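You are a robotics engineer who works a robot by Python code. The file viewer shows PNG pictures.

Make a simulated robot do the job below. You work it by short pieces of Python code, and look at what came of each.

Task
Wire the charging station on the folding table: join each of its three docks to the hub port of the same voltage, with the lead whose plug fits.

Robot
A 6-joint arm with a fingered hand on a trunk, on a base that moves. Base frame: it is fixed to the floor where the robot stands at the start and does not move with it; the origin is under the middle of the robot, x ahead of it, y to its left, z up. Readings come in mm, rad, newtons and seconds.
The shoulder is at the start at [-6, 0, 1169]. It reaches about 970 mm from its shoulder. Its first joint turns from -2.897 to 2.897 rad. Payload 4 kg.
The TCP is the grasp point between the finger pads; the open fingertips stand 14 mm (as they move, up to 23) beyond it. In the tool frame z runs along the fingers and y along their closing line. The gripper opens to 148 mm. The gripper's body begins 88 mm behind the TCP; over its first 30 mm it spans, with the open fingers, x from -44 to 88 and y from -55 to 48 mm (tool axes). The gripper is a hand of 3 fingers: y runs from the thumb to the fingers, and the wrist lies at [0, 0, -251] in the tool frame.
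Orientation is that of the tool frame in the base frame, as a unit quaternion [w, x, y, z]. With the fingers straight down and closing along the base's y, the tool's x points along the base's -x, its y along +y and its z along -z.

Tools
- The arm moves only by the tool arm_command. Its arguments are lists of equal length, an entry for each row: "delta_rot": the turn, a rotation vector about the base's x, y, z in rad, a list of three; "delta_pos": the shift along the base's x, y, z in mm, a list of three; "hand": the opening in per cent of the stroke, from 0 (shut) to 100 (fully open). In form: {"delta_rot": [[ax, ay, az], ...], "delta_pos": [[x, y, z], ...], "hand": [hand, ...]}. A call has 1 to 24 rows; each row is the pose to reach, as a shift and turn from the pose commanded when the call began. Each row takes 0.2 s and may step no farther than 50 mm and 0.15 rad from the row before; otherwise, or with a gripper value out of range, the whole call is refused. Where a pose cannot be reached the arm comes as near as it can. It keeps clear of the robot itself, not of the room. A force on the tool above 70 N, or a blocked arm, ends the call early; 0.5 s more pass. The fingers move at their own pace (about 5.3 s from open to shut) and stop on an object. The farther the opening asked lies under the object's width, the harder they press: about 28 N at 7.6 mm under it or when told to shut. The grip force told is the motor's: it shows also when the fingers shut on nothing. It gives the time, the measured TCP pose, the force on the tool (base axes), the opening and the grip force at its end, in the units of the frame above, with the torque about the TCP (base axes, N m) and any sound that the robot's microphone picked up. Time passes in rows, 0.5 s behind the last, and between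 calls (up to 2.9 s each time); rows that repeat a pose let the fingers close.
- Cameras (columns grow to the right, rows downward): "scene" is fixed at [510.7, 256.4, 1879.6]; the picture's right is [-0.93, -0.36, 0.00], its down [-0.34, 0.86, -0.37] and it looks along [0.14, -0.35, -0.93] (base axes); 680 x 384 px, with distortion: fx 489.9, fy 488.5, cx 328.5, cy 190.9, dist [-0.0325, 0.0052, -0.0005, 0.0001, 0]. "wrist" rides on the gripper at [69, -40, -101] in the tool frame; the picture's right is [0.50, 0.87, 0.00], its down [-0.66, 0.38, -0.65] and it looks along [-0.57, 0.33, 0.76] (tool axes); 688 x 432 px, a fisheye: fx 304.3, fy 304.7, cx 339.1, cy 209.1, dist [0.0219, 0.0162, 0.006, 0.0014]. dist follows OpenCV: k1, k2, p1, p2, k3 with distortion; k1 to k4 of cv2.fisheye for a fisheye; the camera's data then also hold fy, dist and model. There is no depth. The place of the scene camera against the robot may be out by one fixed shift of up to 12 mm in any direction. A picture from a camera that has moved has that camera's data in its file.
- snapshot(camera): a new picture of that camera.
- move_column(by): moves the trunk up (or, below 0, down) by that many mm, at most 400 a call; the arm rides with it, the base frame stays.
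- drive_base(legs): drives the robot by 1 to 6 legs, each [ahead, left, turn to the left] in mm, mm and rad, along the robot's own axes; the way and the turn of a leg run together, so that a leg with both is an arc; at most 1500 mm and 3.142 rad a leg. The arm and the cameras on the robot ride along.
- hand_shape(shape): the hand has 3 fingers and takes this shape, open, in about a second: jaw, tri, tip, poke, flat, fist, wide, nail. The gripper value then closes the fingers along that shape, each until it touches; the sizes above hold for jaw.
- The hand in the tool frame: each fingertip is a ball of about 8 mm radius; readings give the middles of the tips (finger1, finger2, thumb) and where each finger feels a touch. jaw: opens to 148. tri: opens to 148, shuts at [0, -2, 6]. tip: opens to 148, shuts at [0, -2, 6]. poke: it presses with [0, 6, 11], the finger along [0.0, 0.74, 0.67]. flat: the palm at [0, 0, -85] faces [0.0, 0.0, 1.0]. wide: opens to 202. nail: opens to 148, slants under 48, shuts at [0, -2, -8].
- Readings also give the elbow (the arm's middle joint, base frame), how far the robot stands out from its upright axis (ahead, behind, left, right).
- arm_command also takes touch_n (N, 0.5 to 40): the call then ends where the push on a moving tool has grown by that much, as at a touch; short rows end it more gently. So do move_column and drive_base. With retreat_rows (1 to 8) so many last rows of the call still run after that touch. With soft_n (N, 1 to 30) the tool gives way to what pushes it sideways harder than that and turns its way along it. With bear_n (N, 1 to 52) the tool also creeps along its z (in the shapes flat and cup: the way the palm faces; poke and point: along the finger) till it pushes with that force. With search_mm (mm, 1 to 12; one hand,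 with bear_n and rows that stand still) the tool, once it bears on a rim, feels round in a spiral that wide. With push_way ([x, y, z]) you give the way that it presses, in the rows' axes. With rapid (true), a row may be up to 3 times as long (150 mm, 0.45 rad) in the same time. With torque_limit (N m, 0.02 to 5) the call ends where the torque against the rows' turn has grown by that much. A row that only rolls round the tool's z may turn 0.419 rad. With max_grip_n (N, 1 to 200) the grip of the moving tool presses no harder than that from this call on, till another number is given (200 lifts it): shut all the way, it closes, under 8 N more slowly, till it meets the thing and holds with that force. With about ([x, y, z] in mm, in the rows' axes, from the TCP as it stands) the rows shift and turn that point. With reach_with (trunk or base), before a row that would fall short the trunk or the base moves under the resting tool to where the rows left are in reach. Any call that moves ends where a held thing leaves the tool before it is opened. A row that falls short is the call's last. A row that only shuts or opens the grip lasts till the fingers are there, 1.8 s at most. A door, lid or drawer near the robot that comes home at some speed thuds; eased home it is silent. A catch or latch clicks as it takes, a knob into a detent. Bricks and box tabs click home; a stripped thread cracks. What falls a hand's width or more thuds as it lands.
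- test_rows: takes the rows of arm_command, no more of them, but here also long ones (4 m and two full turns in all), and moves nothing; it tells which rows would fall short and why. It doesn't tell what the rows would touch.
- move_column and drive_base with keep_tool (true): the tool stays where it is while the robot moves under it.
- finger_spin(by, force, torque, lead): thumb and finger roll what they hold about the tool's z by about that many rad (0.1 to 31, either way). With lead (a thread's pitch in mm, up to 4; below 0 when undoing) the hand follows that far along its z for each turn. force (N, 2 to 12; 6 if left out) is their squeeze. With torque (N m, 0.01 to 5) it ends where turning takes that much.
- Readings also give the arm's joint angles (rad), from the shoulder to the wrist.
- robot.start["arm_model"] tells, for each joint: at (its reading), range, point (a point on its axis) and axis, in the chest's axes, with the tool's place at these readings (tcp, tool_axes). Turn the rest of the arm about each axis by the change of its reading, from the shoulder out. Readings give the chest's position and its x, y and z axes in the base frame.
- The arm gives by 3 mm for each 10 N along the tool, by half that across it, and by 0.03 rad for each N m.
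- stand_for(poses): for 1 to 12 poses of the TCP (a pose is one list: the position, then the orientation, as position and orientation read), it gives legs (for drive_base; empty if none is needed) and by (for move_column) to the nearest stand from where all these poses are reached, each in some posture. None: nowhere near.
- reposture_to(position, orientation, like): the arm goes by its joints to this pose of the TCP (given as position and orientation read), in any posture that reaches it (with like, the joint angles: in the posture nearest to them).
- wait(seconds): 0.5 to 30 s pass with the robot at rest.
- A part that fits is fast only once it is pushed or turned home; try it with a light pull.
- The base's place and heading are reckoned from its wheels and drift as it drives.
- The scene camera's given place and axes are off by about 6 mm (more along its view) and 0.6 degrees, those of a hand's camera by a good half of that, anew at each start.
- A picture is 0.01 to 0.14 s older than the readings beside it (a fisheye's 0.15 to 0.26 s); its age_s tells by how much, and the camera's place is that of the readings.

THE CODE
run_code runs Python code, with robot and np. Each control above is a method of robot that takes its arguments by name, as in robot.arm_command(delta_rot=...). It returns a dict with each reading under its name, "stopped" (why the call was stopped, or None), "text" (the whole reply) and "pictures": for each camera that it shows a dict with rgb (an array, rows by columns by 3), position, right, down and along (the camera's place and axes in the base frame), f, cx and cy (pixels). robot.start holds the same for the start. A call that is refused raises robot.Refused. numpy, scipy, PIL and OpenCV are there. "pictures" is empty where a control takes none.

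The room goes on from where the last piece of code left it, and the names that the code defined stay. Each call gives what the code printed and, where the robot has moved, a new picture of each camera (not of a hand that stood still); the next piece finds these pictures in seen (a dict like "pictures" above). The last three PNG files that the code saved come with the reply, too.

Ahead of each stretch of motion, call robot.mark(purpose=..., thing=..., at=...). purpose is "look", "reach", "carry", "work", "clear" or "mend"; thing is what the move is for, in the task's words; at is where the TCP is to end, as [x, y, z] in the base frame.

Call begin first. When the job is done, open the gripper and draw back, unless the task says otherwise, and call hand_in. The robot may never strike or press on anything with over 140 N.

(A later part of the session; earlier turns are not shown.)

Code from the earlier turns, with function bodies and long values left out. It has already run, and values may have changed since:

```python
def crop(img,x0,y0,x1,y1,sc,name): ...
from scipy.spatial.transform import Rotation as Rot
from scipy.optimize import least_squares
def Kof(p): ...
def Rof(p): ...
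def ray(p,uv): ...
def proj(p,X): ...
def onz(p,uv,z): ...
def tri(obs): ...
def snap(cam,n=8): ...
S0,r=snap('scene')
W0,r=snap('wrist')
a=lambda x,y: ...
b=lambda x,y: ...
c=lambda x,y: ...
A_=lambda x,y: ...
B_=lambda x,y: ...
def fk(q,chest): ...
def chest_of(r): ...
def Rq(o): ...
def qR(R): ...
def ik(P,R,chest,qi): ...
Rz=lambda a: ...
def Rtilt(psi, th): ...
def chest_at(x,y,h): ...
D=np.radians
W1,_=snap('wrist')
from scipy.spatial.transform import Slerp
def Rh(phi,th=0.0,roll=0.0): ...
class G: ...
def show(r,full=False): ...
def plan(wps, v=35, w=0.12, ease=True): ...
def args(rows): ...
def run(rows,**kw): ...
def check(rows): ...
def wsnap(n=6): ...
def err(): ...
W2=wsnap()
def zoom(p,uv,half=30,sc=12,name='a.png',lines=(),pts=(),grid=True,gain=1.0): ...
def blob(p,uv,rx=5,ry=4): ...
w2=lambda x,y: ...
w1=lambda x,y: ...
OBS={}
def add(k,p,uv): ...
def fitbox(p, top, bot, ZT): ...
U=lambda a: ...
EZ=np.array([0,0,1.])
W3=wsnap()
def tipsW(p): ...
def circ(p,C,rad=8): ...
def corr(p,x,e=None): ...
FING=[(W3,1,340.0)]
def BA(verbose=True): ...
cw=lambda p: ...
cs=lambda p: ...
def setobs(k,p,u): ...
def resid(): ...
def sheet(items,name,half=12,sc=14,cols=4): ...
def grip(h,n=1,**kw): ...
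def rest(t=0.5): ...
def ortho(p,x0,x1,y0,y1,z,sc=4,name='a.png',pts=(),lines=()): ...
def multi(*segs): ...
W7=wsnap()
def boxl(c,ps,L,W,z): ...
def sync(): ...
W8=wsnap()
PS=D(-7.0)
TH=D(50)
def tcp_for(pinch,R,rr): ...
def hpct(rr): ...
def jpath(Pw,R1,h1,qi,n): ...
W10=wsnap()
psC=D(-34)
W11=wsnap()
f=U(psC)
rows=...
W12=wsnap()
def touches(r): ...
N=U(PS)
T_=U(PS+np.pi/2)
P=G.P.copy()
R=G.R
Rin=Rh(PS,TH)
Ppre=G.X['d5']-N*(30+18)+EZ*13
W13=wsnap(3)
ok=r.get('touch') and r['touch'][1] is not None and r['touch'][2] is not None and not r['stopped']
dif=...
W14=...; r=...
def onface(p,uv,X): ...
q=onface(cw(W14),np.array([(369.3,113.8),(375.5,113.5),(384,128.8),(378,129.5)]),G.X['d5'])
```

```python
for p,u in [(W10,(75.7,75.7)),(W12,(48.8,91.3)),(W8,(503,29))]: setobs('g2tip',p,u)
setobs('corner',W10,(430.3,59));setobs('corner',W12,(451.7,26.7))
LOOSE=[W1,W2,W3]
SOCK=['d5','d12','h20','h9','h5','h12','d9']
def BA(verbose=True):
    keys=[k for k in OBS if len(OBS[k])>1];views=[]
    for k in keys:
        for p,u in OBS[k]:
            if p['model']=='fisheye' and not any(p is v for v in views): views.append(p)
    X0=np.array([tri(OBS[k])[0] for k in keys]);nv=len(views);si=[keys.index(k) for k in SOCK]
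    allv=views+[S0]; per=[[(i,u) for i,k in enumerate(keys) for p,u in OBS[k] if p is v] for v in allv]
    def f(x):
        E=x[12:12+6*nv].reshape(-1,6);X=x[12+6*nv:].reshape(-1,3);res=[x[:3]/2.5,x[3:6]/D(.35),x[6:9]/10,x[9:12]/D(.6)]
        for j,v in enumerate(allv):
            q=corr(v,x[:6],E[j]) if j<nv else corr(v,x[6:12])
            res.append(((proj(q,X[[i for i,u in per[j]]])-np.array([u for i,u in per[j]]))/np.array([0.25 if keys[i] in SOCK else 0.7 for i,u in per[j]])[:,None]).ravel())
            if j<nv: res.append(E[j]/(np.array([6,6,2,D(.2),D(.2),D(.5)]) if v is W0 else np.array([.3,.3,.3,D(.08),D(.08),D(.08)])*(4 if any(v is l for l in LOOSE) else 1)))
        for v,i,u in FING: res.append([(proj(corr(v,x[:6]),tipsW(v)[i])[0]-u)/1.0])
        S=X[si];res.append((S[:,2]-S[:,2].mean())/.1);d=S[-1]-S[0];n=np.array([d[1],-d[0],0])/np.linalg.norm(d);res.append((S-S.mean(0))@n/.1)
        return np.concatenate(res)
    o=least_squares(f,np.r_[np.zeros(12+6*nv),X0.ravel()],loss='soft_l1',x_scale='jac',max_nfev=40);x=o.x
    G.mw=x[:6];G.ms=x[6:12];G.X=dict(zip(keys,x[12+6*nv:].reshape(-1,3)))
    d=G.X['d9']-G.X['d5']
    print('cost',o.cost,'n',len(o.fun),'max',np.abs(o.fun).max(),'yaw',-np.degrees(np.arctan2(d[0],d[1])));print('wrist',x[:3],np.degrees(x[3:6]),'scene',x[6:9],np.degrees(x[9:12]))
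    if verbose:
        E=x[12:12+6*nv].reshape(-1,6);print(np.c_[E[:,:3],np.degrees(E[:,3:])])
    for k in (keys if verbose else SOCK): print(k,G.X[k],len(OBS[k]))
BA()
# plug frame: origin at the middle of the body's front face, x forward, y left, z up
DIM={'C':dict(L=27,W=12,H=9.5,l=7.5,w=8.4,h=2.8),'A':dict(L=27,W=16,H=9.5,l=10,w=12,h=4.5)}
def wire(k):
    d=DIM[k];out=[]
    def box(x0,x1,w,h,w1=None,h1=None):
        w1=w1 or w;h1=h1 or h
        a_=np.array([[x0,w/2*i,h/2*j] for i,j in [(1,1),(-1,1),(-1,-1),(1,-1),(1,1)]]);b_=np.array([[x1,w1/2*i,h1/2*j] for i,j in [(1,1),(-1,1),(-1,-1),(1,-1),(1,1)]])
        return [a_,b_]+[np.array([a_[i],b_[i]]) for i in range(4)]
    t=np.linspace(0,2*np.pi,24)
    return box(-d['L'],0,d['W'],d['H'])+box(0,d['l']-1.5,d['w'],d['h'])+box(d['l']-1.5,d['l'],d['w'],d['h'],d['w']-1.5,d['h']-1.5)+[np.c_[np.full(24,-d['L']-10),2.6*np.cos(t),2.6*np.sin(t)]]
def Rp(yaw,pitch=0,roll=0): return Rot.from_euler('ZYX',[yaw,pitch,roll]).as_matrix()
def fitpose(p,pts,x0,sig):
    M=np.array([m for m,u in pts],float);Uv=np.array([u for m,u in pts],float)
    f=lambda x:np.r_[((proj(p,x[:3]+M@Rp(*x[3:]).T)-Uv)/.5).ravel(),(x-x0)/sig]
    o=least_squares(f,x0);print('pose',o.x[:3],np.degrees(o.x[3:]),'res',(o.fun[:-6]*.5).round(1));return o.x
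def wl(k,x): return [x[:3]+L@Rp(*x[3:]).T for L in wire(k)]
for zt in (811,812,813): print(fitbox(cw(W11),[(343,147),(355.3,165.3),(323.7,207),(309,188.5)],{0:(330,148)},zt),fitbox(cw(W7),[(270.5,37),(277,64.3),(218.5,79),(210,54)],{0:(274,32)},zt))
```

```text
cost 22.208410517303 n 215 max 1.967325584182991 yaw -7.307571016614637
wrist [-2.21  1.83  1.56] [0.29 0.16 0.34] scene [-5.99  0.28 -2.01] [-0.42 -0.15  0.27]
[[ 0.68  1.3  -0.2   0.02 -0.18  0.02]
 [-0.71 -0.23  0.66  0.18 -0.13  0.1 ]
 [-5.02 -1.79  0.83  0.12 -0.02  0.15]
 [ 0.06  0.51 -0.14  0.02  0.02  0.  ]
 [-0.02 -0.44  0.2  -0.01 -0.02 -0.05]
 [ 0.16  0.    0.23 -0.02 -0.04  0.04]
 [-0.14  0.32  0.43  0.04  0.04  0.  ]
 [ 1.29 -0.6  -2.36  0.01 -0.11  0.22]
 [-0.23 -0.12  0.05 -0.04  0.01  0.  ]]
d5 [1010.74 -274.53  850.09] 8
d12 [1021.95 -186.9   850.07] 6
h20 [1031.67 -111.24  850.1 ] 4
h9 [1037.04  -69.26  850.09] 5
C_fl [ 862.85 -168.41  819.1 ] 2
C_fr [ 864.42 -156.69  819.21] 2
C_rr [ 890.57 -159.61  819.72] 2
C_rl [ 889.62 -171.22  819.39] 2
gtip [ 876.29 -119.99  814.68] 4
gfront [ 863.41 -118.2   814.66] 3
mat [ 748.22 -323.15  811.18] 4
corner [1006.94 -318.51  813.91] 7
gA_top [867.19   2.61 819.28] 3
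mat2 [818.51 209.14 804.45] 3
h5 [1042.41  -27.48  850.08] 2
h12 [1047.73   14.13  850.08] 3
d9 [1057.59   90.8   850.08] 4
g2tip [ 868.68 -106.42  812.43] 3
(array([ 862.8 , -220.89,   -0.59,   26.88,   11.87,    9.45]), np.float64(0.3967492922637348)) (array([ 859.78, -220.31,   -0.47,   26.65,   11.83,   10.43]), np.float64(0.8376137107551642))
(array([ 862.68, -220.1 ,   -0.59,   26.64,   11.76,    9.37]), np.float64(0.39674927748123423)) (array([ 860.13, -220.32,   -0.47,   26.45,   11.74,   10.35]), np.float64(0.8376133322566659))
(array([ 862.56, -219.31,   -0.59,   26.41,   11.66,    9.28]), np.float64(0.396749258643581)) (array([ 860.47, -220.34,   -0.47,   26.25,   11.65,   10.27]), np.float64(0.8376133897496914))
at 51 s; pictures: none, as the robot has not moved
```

```python
OBS.pop('g2tip');OBS.pop('corner')
BA()
PS=D(-7.2);N=U(PS);T_=U(PS+np.pi/2);FR=np.array([N,T_,EZ])
ZV=G.X['d5'][2]-40.4;print('ZV',ZV)
DIM['C'].update(L=27.3,H=9.8,W=12.1)
H=9.8;Wd=12.1;L=27.3
x12=fitpose(cw(W12),[((0,Wd/2,H/2),(348,148.8)),((0,Wd/2,-H/2),(334.5,150.5)),((-L,-Wd/2,H/2),(330.5,210)),((-L-10,0,0),(303.7,219))],np.array([874,-228,ZV+H/2,psC,0,0]),np.array([9,9,.01,1,D(.5),D(3)]))
def inhand(p,x): return p['R'].T@(x[:3]-p['P']),p['R'].T@Rp(*x[3:])
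def outhand(P,R,h): return np.r_[P+R@h[0],Rot.from_matrix(R@h[1]).as_euler('ZYX')]
print('tips in plug frame',(tipsW(W12)-x12[:3])@Rp(*x12[3:]))
x0=outhand(W14['P'],W14['R'],inhand(W12,x12));print(x0[:3],np.degrees(x0[3:]))
x14=fitpose(cw(W14),[((0,Wd/2,H/2),(346.7,149.2)),((0,Wd/2,-H/2),(333,150.5)),((0,-Wd/2,H/2),(358.5,168)),((-L-10,0,0),(301,218.2))],x0,np.array([1,.3,2,D(3),D(3),D(3)]))
print('tips in plug frame',(tipsW(W14)-x14[:3])@Rp(*x14[3:]))
tip=x14[:3]+Rp(*x14[3:])@[7.5,0,0];print('to go',FR@(G.X['d5']-tip),'slot in this view',FR@(onface(cw(W14),OBS['d5'][-1][1],G.X['d5'])-G.X['d5']))
zoom(W12,(330,180),(42,48),12,'a.png',lines=wl('C',x12));zoom(W14,(330,180),(42,48),12,'b.png',lines=wl('C',x14))
```

```text
cost 14.89845385013152 n 189 max 1.5716141797345318 yaw -7.104078049000395
wrist [-2.13  1.38  0.65] [0.16 0.24 0.19] scene [-4.87  0.49 -3.61] [-0.39 -0.15  0.1 ]
[[ 0.67  0.83 -0.16  0.02 -0.11  0.02]
 [-0.84 -0.47  0.69  0.11 -0.07  0.11]
 [-5.82 -3.3   0.51  0.04  0.02  0.15]
 [ 0.09  0.47 -0.18  0.01  0.03  0.01]
 [-0.03 -0.3   0.15 -0.03 -0.02  0.  ]
 [ 0.05 -0.06  0.17 -0.04 -0.04 -0.  ]
 [-0.1   0.04 -0.12  0.02  0.03 -0.01]
 [-0.   -0.55 -1.49 -0.15 -0.09  0.06]]
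d5 [1010.5  -274.15  850.68] 8
d12 [1021.41 -186.42  850.67] 6
h20 [1030.87 -110.65  850.69] 4
h9 [1036.09  -68.62  850.68] 5
C_fl [ 861.68 -168.61  820.01] 2
C_fr [ 863.25 -156.84  820.06] 2
C_rr [ 889.52 -159.76  820.48] 2
C_rl [ 888.56 -171.42  820.2 ] 2
gtip [ 875.19 -119.99  815.36] 4
gfront [ 862.24 -118.21  815.36] 3
mat [ 747.82 -323.6   811.6 ] 4
gA_top [866.13   3.02 819.8 ] 3
mat2 [816.67 209.35 804.55] 3
h5 [1041.32  -26.76  850.68] 2
h12 [1046.5    14.92  850.68] 3
d9 [1056.09   91.66  850.67] 4
ZV 810.2769510977774
pose [ 873.86 -230.98  815.18] [-31.91   0.08  -3.17] res [-0.2  0.2  0.  -0.4  0.2  0.7  0.  -0.5]
tips in plug frame [[-22.02   0.56  16.67]
 [-23.22 -10.68   7.21]
 [-21.93  12.98   7.21]]
[ 982.51 -272.74  847.36] [-5.3  -0.16 -2.87]
pose [ 983.2  -272.67  847.53] [-6.31  0.49 -1.03] res [-0.3  0.3 -0.3 -0.2  0.6  0.1  0.  -0.2]
tips in plug frame [[-25.27   0.61  14.73]
 [-23.72  -9.58   7.67]
 [-22.91  12.68   6.36]]
to go [19.77  1.83  3.22] slot in this view [0.   0.07 0.38]
at 51 s; pictures: a.png, b.png
```

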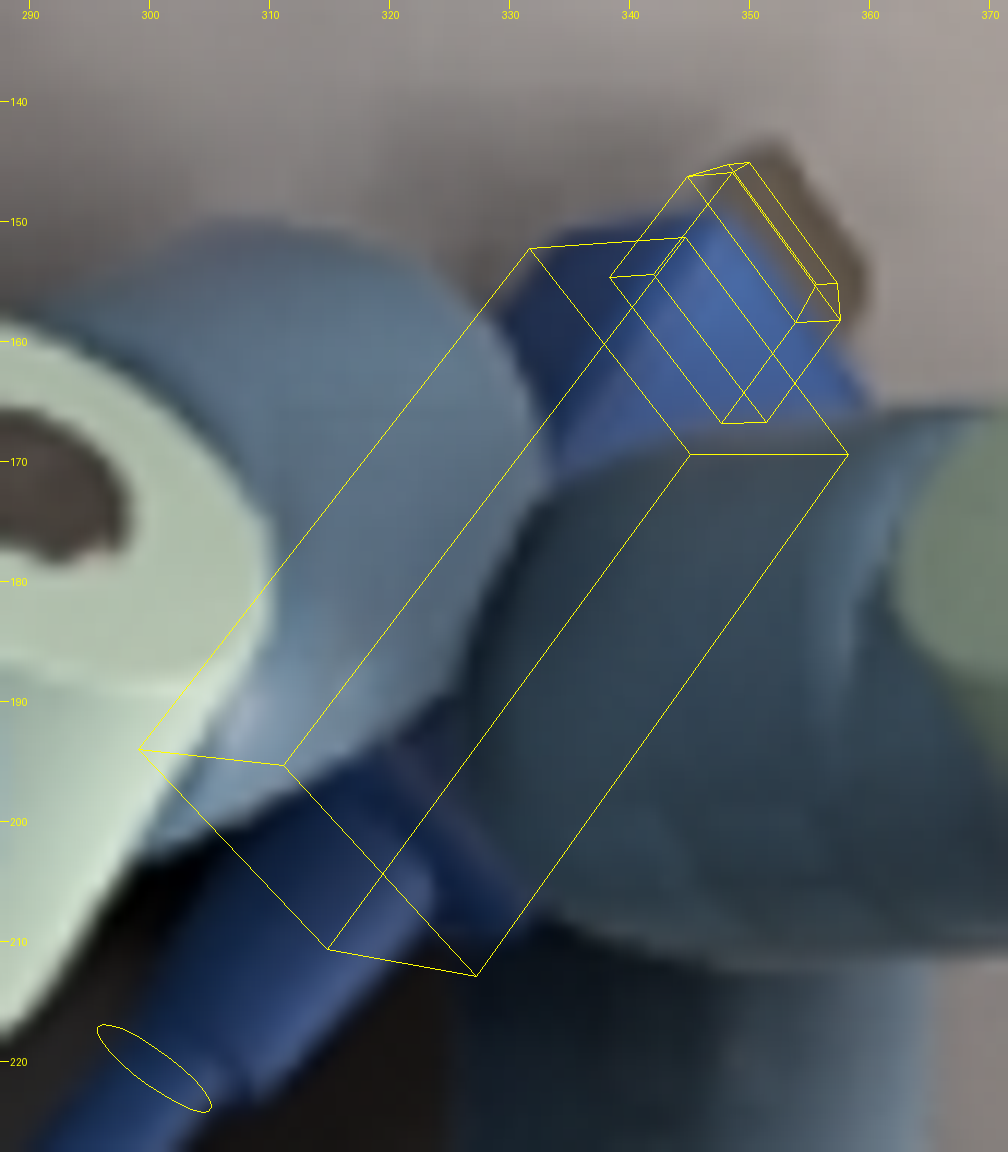

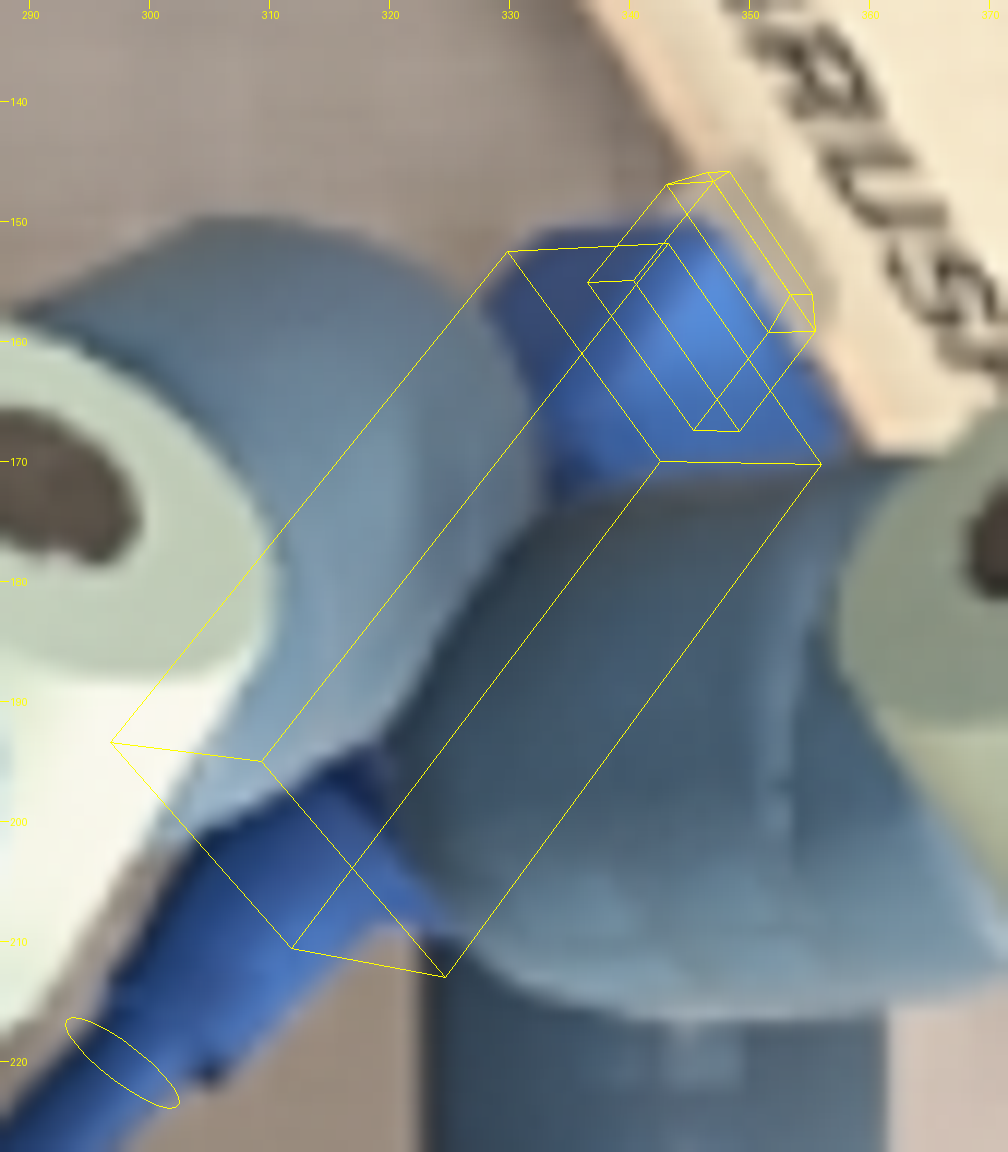

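```python
import inspect
ZCON={'gfront':818.2,'C_fl':822.7,'C_rr':822.7,'gA_top':822.5}
def BA(verbose=True):
    keys=[k for k in OBS if len(OBS[k])>1];views=[]
    for k in keys:
        for p,u in OBS[k]:
            if p['model']=='fisheye' and not any(p is v for v in views): views.append(p)
    X0=np.array([G.X[k] if k in G.X else tri(OBS[k])[0] for k in keys]);nv=len(views);si=[keys.index(k) for k in SOCK]
    allv=views+[S0]; per=[[(i,u) for i,k in enumerate(keys) for p,u in OBS[k] if p is v] for v in allv]
    def f(x):
        E=x[12:12+6*nv].reshape(-1,6);X=x[12+6*nv:].reshape(-1,3);res=[x[:3]/2.5,x[3:6]/D(.35),x[6:9]/10,x[9:12]/D(.6)]
        for j,v in enumerate(allv):
            q=corr(v,x[:6],E[j]) if j<nv else corr(v,x[6:12])
            res.append(((proj(q,X[[i for i,u in per[j]]])-np.array([u for i,u in per[j]]))/np.array([0.25 if keys[i] in SOCK else 0.7 for i,u in per[j]])[:,None]).ravel())
            if j<nv: res.append(E[j]/(np.array([6,6,2,D(.2),D(.2),D(.5)]) if v is W0 else np.array([.3,.3,.3,D(.08),D(.08),D(.08)])*(4 if any(v is l for l in LOOSE) else 1)))
        for v,i,u in FING: res.append([(proj(corr(v,x[:6]),tipsW(v)[i])[0]-u)/1.0])
        res.append([(X[keys.index(k),2]-z)/.3 for k,z in ZCON.items()])
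        S=X[si];res.append((S[:,2]-S[:,2].mean())/.1);d=S[-1]-S[0];n=np.array([d[1],-d[0],0])/np.linalg.norm(d);res.append((S-S.mean(0))@n/.1)
        return np.concatenate(res)
    o=least_squares(f,np.r_[G.mw,G.ms,np.zeros(6*nv),X0.ravel()],x_scale='jac',max_nfev=15);x=o.x
    G.mw=x[:6];G.ms=x[6:12];G.X=dict(zip(keys,x[12+6*nv:].reshape(-1,3)))
    d=G.X['d9']-G.X['d5']
    print('cost',o.cost,'n',len(o.fun),'max',np.abs(o.fun).max(),'yaw',-np.degrees(np.arctan2(d[0],d[1])));print('wrist',x[:3],np.degrees(x[3:6]),'scene',x[6:9],np.degrees(x[9:12]))
    if verbose:
        E=x[12:12+6*nv].reshape(-1,6);print(np.c_[E[:,:3],np.degrees(E[:,3:])])
    for k in (keys if verbose else SOCK): print(k,G.X[k],len(OBS[k]))
BA()
ZV=812.7
x12=fitpose(cw(W12),[((0,Wd/2,H/2),(348,148.8)),((0,Wd/2,-H/2),(334.5,150.5)),((-L,-Wd/2,H/2),(330.5,210)),((-L-10,0,0),(303.7,219))],np.array([874,-228,ZV+H/2,psC,0,0]),np.array([9,9,.01,1,D(.5),D(3)]))
print('tips in plug frame',(tipsW(W12)-x12[:3])@Rp(*x12[3:]))
x0=outhand(W14['P'],W14['R'],inhand(W12,x12));print(x0[:3],np.degrees(x0[3:]))
x14=fitpose(cw(W14),[((0,Wd/2,H/2),(346.7,149.2)),((0,Wd/2,-H/2),(333,150.5)),((0,-Wd/2,H/2),(358.5,168)),((-L-10,0,0),(301,218.2))],x0,np.array([.5,.3,2,D(3),D(3),D(3)]))
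print('tips in plug frame',(tipsW(W14)-x14[:3])@Rp(*x14[3:]))
tip=x14[:3]+Rp(*x14[3:])@[7.5,0,0];print('to go',FR@(G.X['d5']-tip),'slot in this view',FR@(onface(cw(W14),OBS['d5'][-1][1],G.X['d5'])-G.X['d5']))
zoom(cw(W14),(330,180),(42,48),12,'b.png',lines=wl('C',x14))
```

```text
cost 19.12380991236154 n 193 max 1.8644843015098331 yaw -7.203284979207079
wrist [-1.84  2.23 -0.48] [0.22 0.22 0.28] scene [-5.09 -1.91 -4.43] [-0.49 -0.13  0.13]
[[ 0.96  0.98  0.07  0.03 -0.07  0.01]
 [-0.55 -0.26  0.64  0.14 -0.09  0.12]
 [-4.6  -2.91  0.74  0.06  0.01  0.2 ]
 [ 0.11  0.41 -0.19  0.01  0.04  0.03]
 [-0.08 -0.34  0.15 -0.03 -0.02 -0.01]
 [ 0.03 -0.1   0.19 -0.05 -0.05 -0.02]
 [-0.02  0.03 -0.04  0.01  0.01  0.  ]
 [-0.93 -0.47 -0.71 -0.12  0.1   0.07]]
d5 [1009.8  -273.99  852.02] 8
d12 [1020.85 -186.42  852.02] 6
h20 [1030.43 -110.77  852.06] 4
h9 [1035.72  -68.78  852.04] 5
C_fl [ 860.77 -168.56  822.65] 2
C_fr [ 862.31 -156.85  822.53] 2
C_rr [ 888.51 -159.81  822.72] 2
C_rl [ 887.56 -171.41  822.58] 2
gtip [ 874.29 -120.07  817.75] 4
gfront [ 861.46 -118.32  818.12] 3
mat [ 747.6  -323.24  812.75] 4
gA_top [865.49   2.69 822.47] 3
mat2 [816.69 209.14 806.38] 3
h5 [1041.01  -26.98  852.03] 2
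h12 [1046.26   14.66  852.03] 3
d9 [1055.98   91.35  852.03] 4
pose [ 873.05 -229.52  817.6 ] [-32.39   0.21  -4.27] res [-0.  -0.3  0.3 -0.4  0.2  0.9 -0.3 -0.2]
tips in plug frame [[-20.59  -0.56  14.14]
 [-21.68 -11.63   4.47]
 [-20.58  12.04   4.92]]
[ 981.12 -271.81  849.78] [-5.78 -0.04 -3.96]
pose [ 981.69 -271.75  849.75] [-7.24  1.73 -1.26] res [-0.2  0.  -0.5 -0.1  0.7  0.2 -0.1  0. ]
tips in plug frame [[-23.91  -0.52  11.99]
 [-22.05 -10.66   4.93]
 [-21.56  11.62   3.71]]
to go [20.68  1.31  2.5 ] slot in this view [ 0.   -0.03  0.1 ]
at 51 s; pictures: b.png
```

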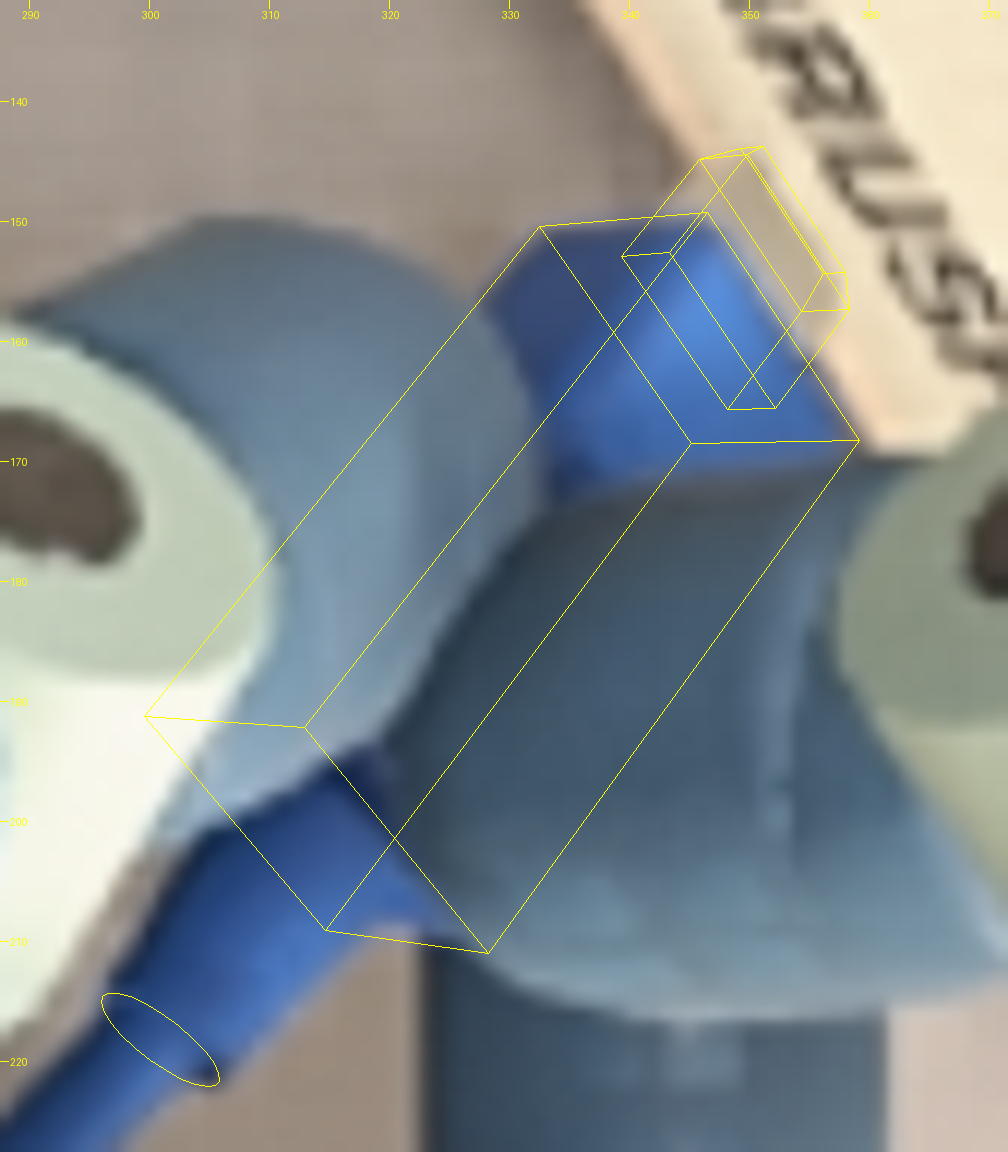

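```python
hC=inhand(W14,x14)
def mv(d,n=1,h=None,R=None,**kw):
    d=np.array(d,float)@FR;P=G.P.copy();h=G.h if h is None else h
    sl=Slerp([0,1],Rot.from_matrix([G.R,G.R if R is None else R]))
    return run([(P+d*(i+1)/n,sl((i+1)/n).as_matrix(),h) for i in range(n)],**kw)
def togo(k,hh,sock,r=None):
    r=r or G.r;x=outhand(np.array(r['position']),Rq(r['orientation']),hh);tip=x[:3]+Rp(*x[3:])@[DIM[k]['l'],0,0]
    print('to go',FR@(G.X[sock]-tip),'ypr',np.degrees(x[3:])-[np.degrees(PS),0,0],'F',FR@np.array(r.get('mean force',r['wrist_force'])));return x
robot.mark(purpose="work",thing="blue lead's plug into the 5V dock",at=(np.array(G.r['position'])+np.array([28,1.5,3])@FR).tolist())
mv([17.5,1.5,3.0],4);rest();show(G.r);x=togo('C',hC,'d5')
W15=wsnap();zoom(cw(W15),(340,175),(42,48),12,'a.png',lines=wl('C',x),pts=[G.X['d5']]);zoom(cw(W15),(350,152),(24,24),20,'b.png')
```

```text
time: 52.7
position: [979.7, -269.6, 865.1]
orientation: [0.136, 0.888, 0.178, 0.403]
wrist_force: [-0.4, 1.1, -0.2]
mean force: [-0.13, 0.12, -0.14]
torque: [-0.03, -0.02, -0.02]
grip_width: 13.6
gripper_force: 15.2
fingertips: [[-1.7, 0.1, -1.8], [-10.5, 6.9, 3.9], [-0.3, -12.9, 5.3]]
touch: [-, [-9.2, 3.5, 3.7], [-2.3, -7.9, 5.4]]
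joint angles: [0.588, 0.993, 0.0, 1.66, -0.791, -0.541, 1.484]
chest position: [327.0, 49.3, 1170.7]
to go [ 1.65  0.1  -0.25] ypr [-0.02  1.63 -1.23] F [-0.14  0.1  -0.14]
at 53 s; pictures: scene, wrist, a.png, b.png
```

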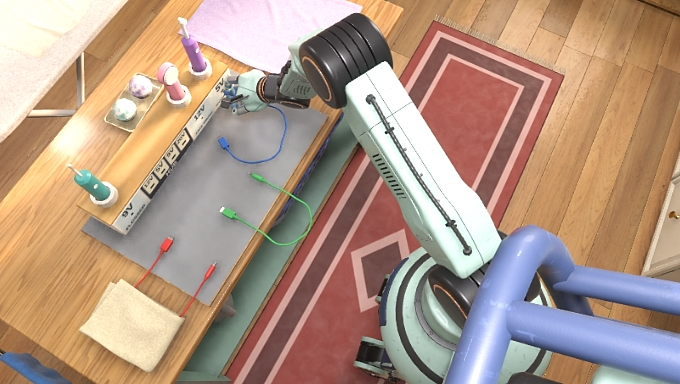

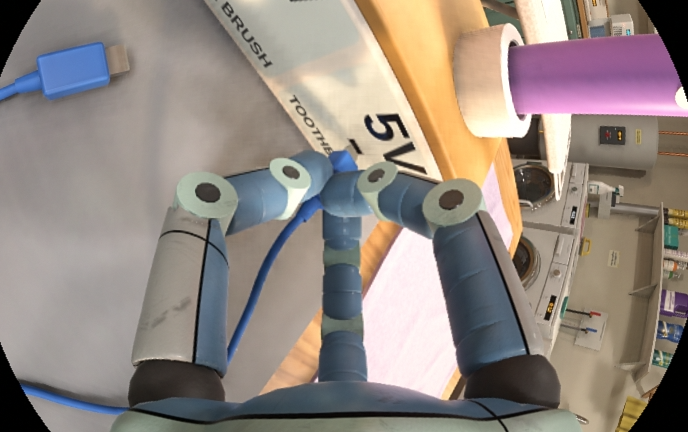

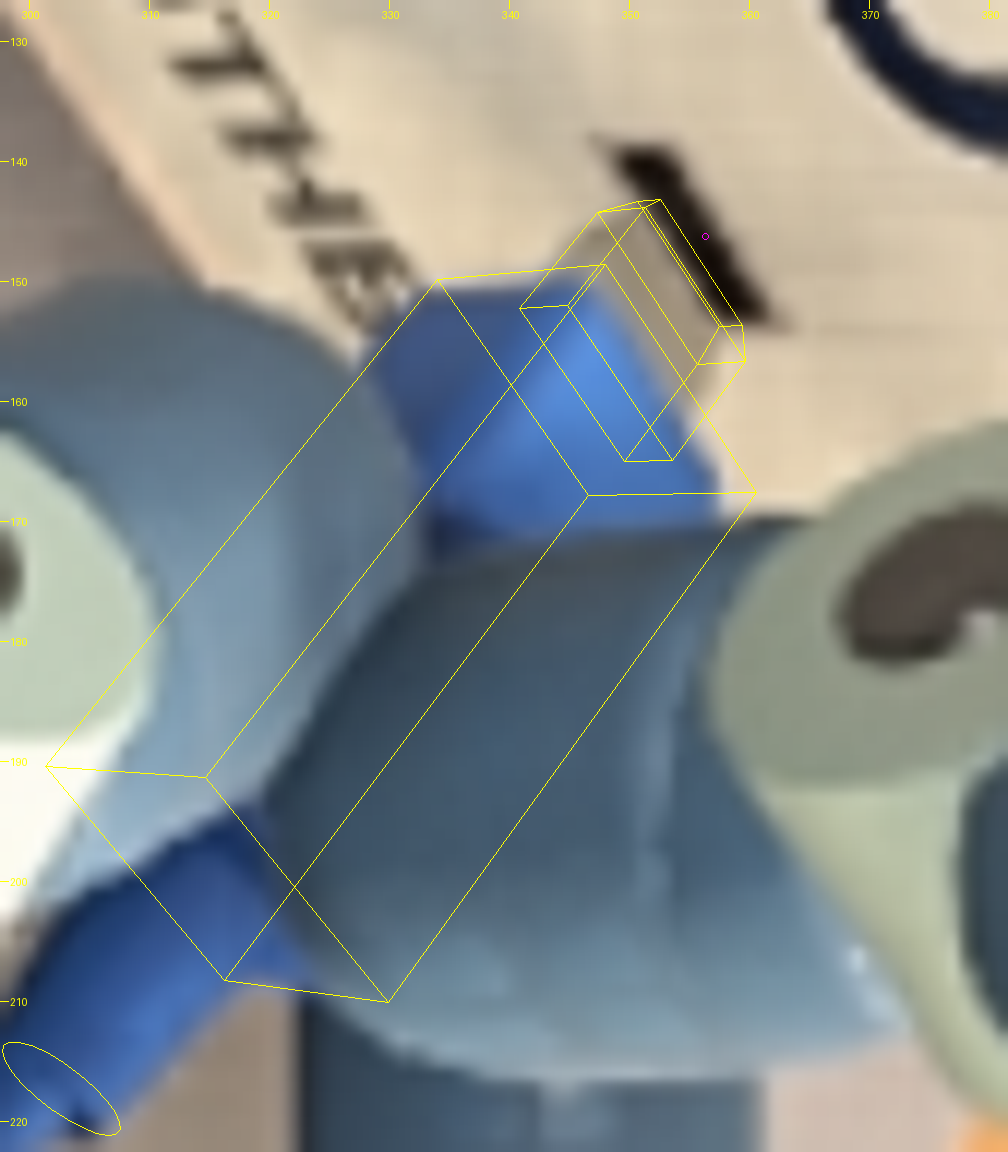

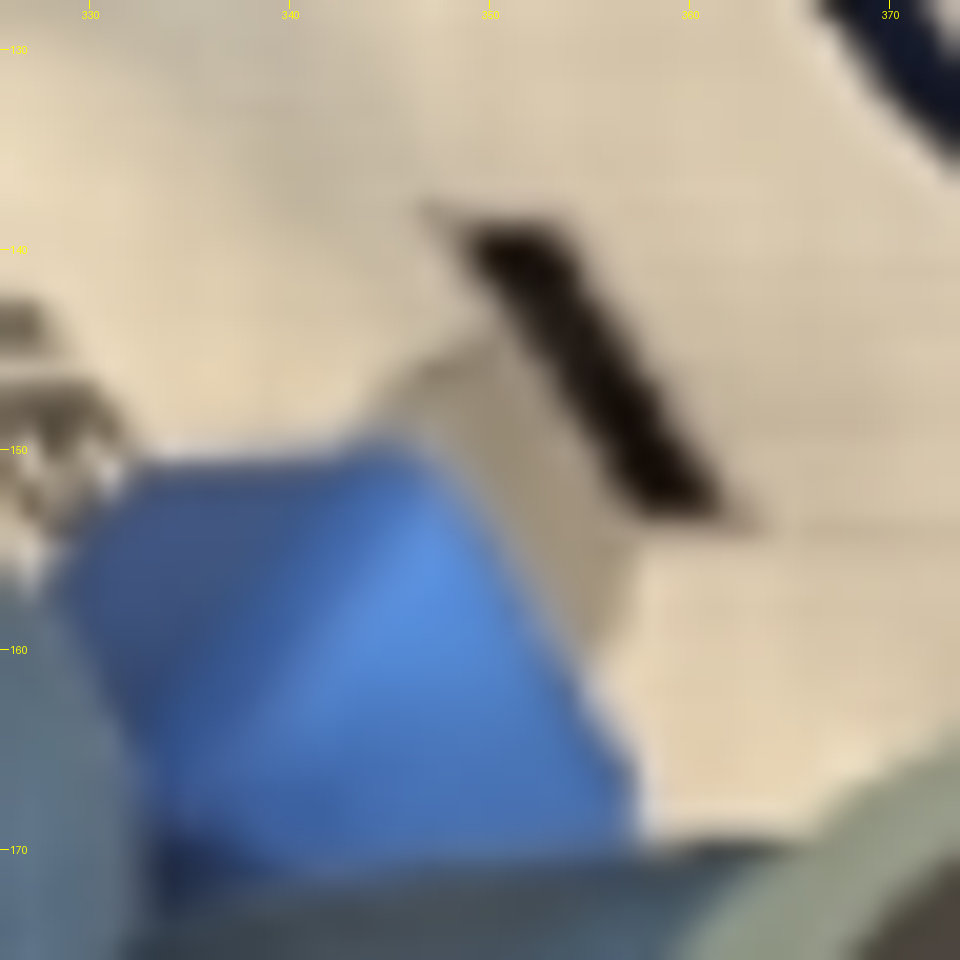

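```python
Pa=np.array(G.r['position'])
mv([12,0.2,0],10,touch_n=5);rest();show(G.r);x=togo('C',hC,'d5');print('moved',FR@(np.array(G.r['position'])-Pa))
W16=wsnap();zoom(cw(W16),(340,175),(42,48),12,'a.png',pts=[G.X['d5']])
```

```text
STOPPED: stopped in row 6: the force on the tool changed by as much as was asked; the commanded pose now lies on the row's line, as far along as the tool got
time: 55.0
position: [983.6, -270.3, 864.8]
orientation: [0.135, 0.887, 0.178, 0.403]
wrist_force: [-2.3, 0.9, 0.0]
mean force: [-1.86, 0.92, 0.62]
torque: [0.02, -0.01, 0.02]
grip_width: 14.3
gripper_force: 15.5
fingertips: [[-1.0, 0.4, -3.3], [-11.7, 5.7, 4.3], [-0.3, -12.9, 5.3]]
touch: [[-3.9, -2.4, 4.4], [-8.4, 2.4, 3.7], [-2.7, -8.7, 4.9]]
joint angles: [0.585, 0.997, 0.0, 1.648, -0.796, -0.534, 1.492]
chest position: [326.7, 49.4, 1170.7]
to go [-2.31  0.26  0.05] ypr [ 0.05  1.61 -1.14] F [-1.96  0.68  0.62]
moved [ 3.96 -0.21 -0.3 ]
at 55 s; pictures: scene, wrist, a.png
```

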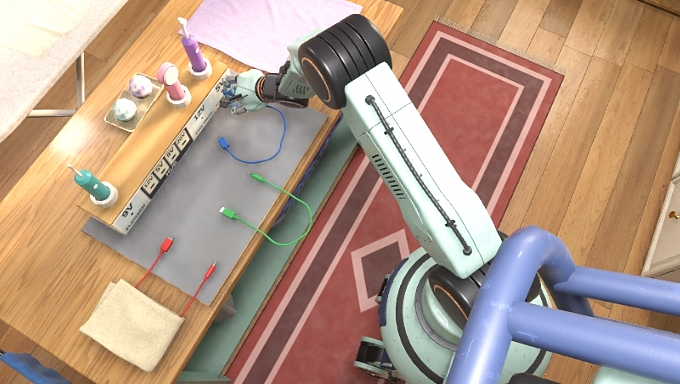

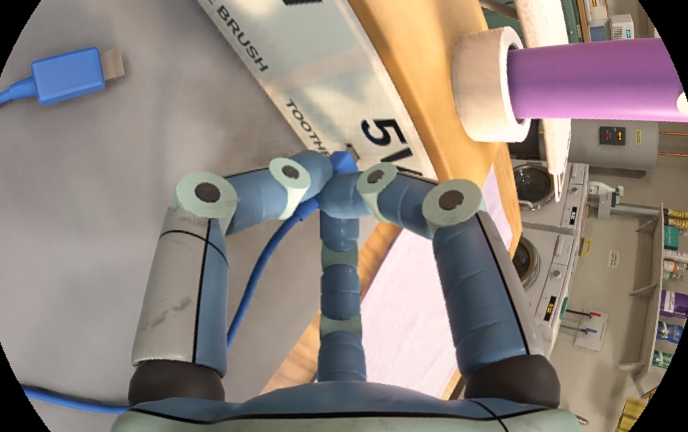

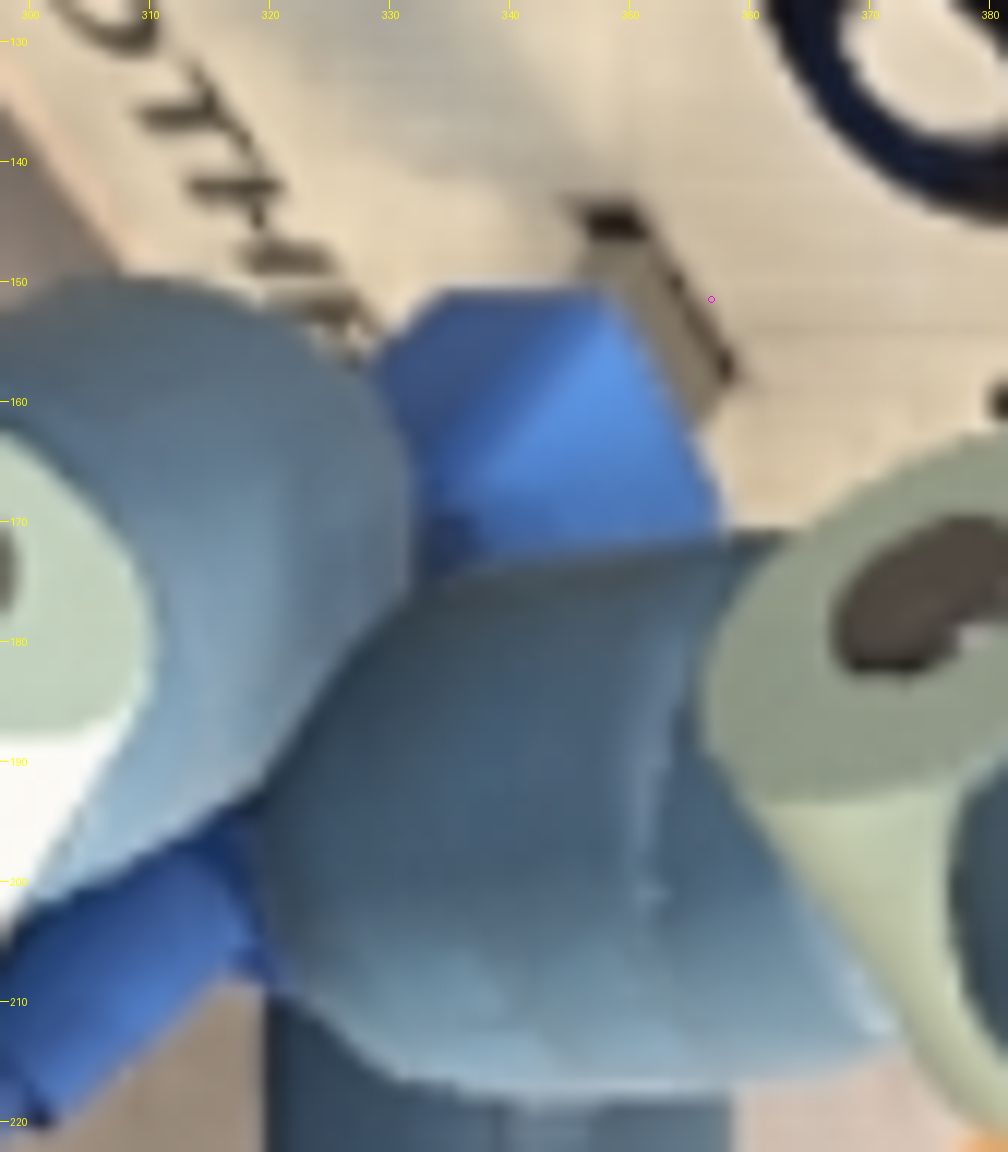

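```python
def rot_about(Q,rv):
    dR=Rot.from_rotvec(np.array(rv,float)@FR).as_matrix();Pm=np.array(G.r['position'])
    return (Q+dR@(Pm-Q)-Pm),dR@G.R
d,Rn=rot_about(G.X['d5'],[0,0,D(2.5)])
P=G.P.copy()+d+T_*1.0
rows=[(P,Rn,0),(P+N*.5,Rn,0)]+[(P+N*i,Rn,0) for i in np.arange(1.3,10,0.9)]
run(rows,touch_n=6);rest();show(G.r);x=togo('C',hC,'d5');print('moved',FR@(np.array(G.r['position'])-Pa))
W17=wsnap();zoom(cw(W17),(335,180),(42,48),12,'a.png',pts=[G.X['d5']])
```

```text
STOPPED: stopped in row 7: the force on the tool changed by as much as was asked; the commanded pose now lies on the row's line, as far along as the tool got
time: 57.4
position: [983.9, -270.4, 865.1]
orientation: [0.127, 0.884, 0.196, 0.405]
wrist_force: [-3.3, 0.2, 0.6]
mean force: [-2.46, -0.24, 0.47]
torque: [0.01, 0.01, 0.0]
grip_width: 13.8
gripper_force: 14.8
fingertips: [[-1.7, -1.4, -2.8], [-12.1, 5.7, 4.8], [-0.3, -12.9, 5.3]]
touch: [[-3.4, -5.1, 4.7], [-8.8, 2.5, 4.2], [-3.2, -8.7, 5.0]]
joint angles: [0.597, 1.002, 0.0, 1.632, -0.88, -0.545, 1.534]
chest position: [326.7, 49.3, 1170.7]
to go [-2.6  -0.83 -0.21] ypr [ 2.34  1.71 -1.18] F [-2.41 -0.55  0.47]
moved [ 4.27 -0.27  0.  ]
at 57 s; pictures: scene, wrist, a.png
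```

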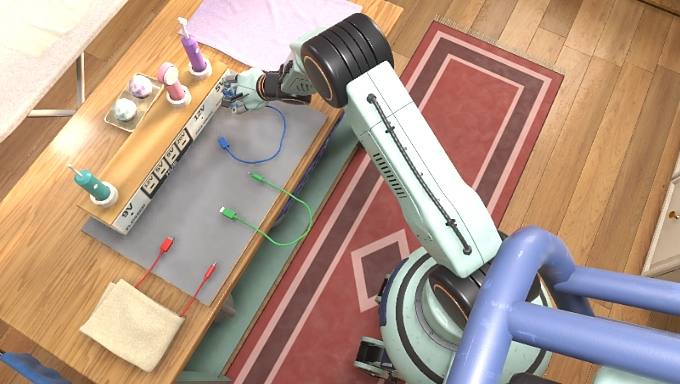

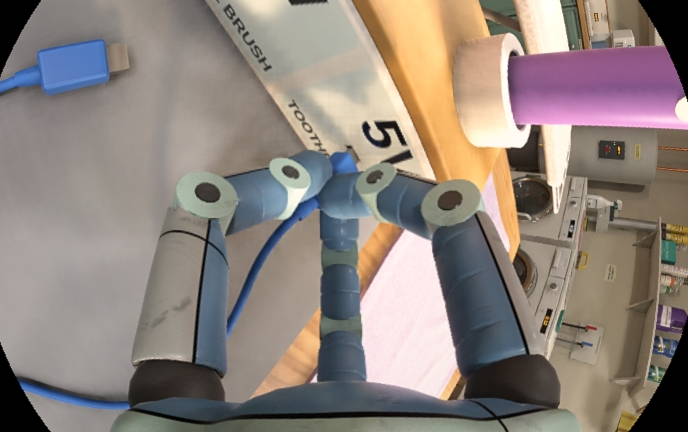

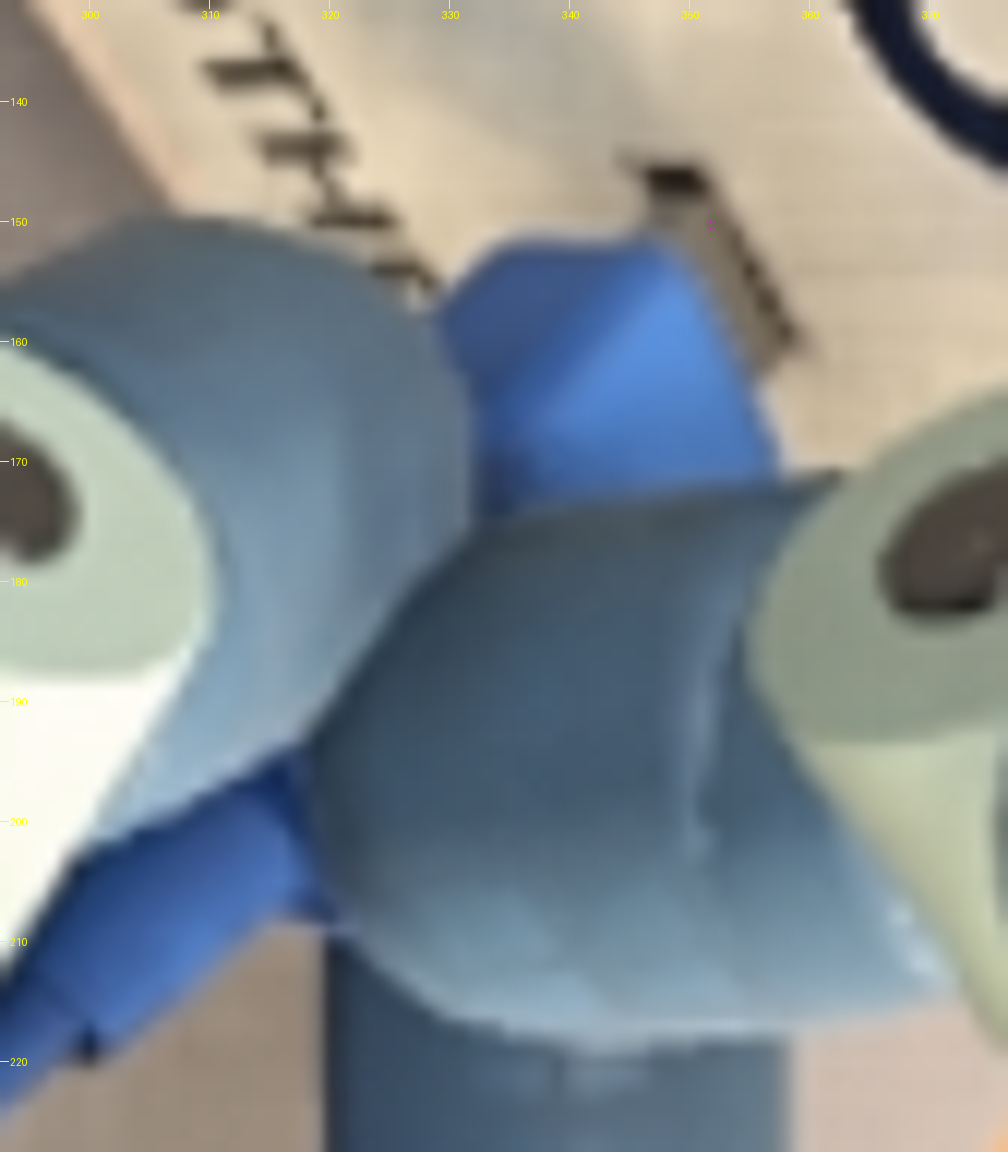

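```python
def rel(x,k,sock,p=None,uv=None):
    tip=x[:3]+Rp(*x[3:])@[DIM[k]['l'],0,0];X=G.X[sock] if p is None else onface(p,uv,G.X[sock])
    print('tip->socket',FR@(X-tip),'ypr',np.degrees(x[3:])-[np.degrees(PS),0,0])
x0=outhand(W17['P'],W17['R'],hC)
x17=fitpose(cw(W17),[((0,Wd/2,H/2),(348.3,151)),((0,Wd/2,-H/2),(334.7,151.2)),((0,-Wd/2,H/2),(358.3,170.6)),((-L-10,0,0),(296,215.5)),((-L,-Wd/2,H/2),(322,209.5))],x0,np.array([3,3,.4,D(9),D(9),D(9)]))
rel(x17,'C','d5',cw(W17),(351.7,152.8));print('tips in plug frame',(tipsW(W17)-x17[:3])@Rp(*x17[3:]))
def slot(X,w,h): return np.array([X+T_*w/2*i+EZ*h/2*j for i,j in [(1,1),(-1,1),(-1,-1),(1,-1),(1,1)]])
zoom(cw(W17),(335,180),(42,48),12,'a.png',lines=wl('C',x17)+[slot(onface(cw(W17),(351.7,152.8),G.X['d5']),9.8,3.9)]);zoom(cw(W17),(350,154),(18,18),24,'b.png')
S17,_=snap('scene');zoom(S17,(240,100),35,12,'c.png')
```

```text
pose [1003.37 -274.6   852.39] [-7.8  -3.91  1.11] res [-0.7  0.4 -0.2 -0.6  0.4  0.2 -0.5 -0.8  1.   0.8]
tip->socket [-1.17 -0.1  -1.98] ypr [-0.6  -3.91  1.11]
tips in plug frame [[-22.48   1.98  14.36]
 [-20.2   -9.4    5.33]
 [-20.29  12.63   5.33]]
at 57 s; pictures: a.png, b.png, c.png
```

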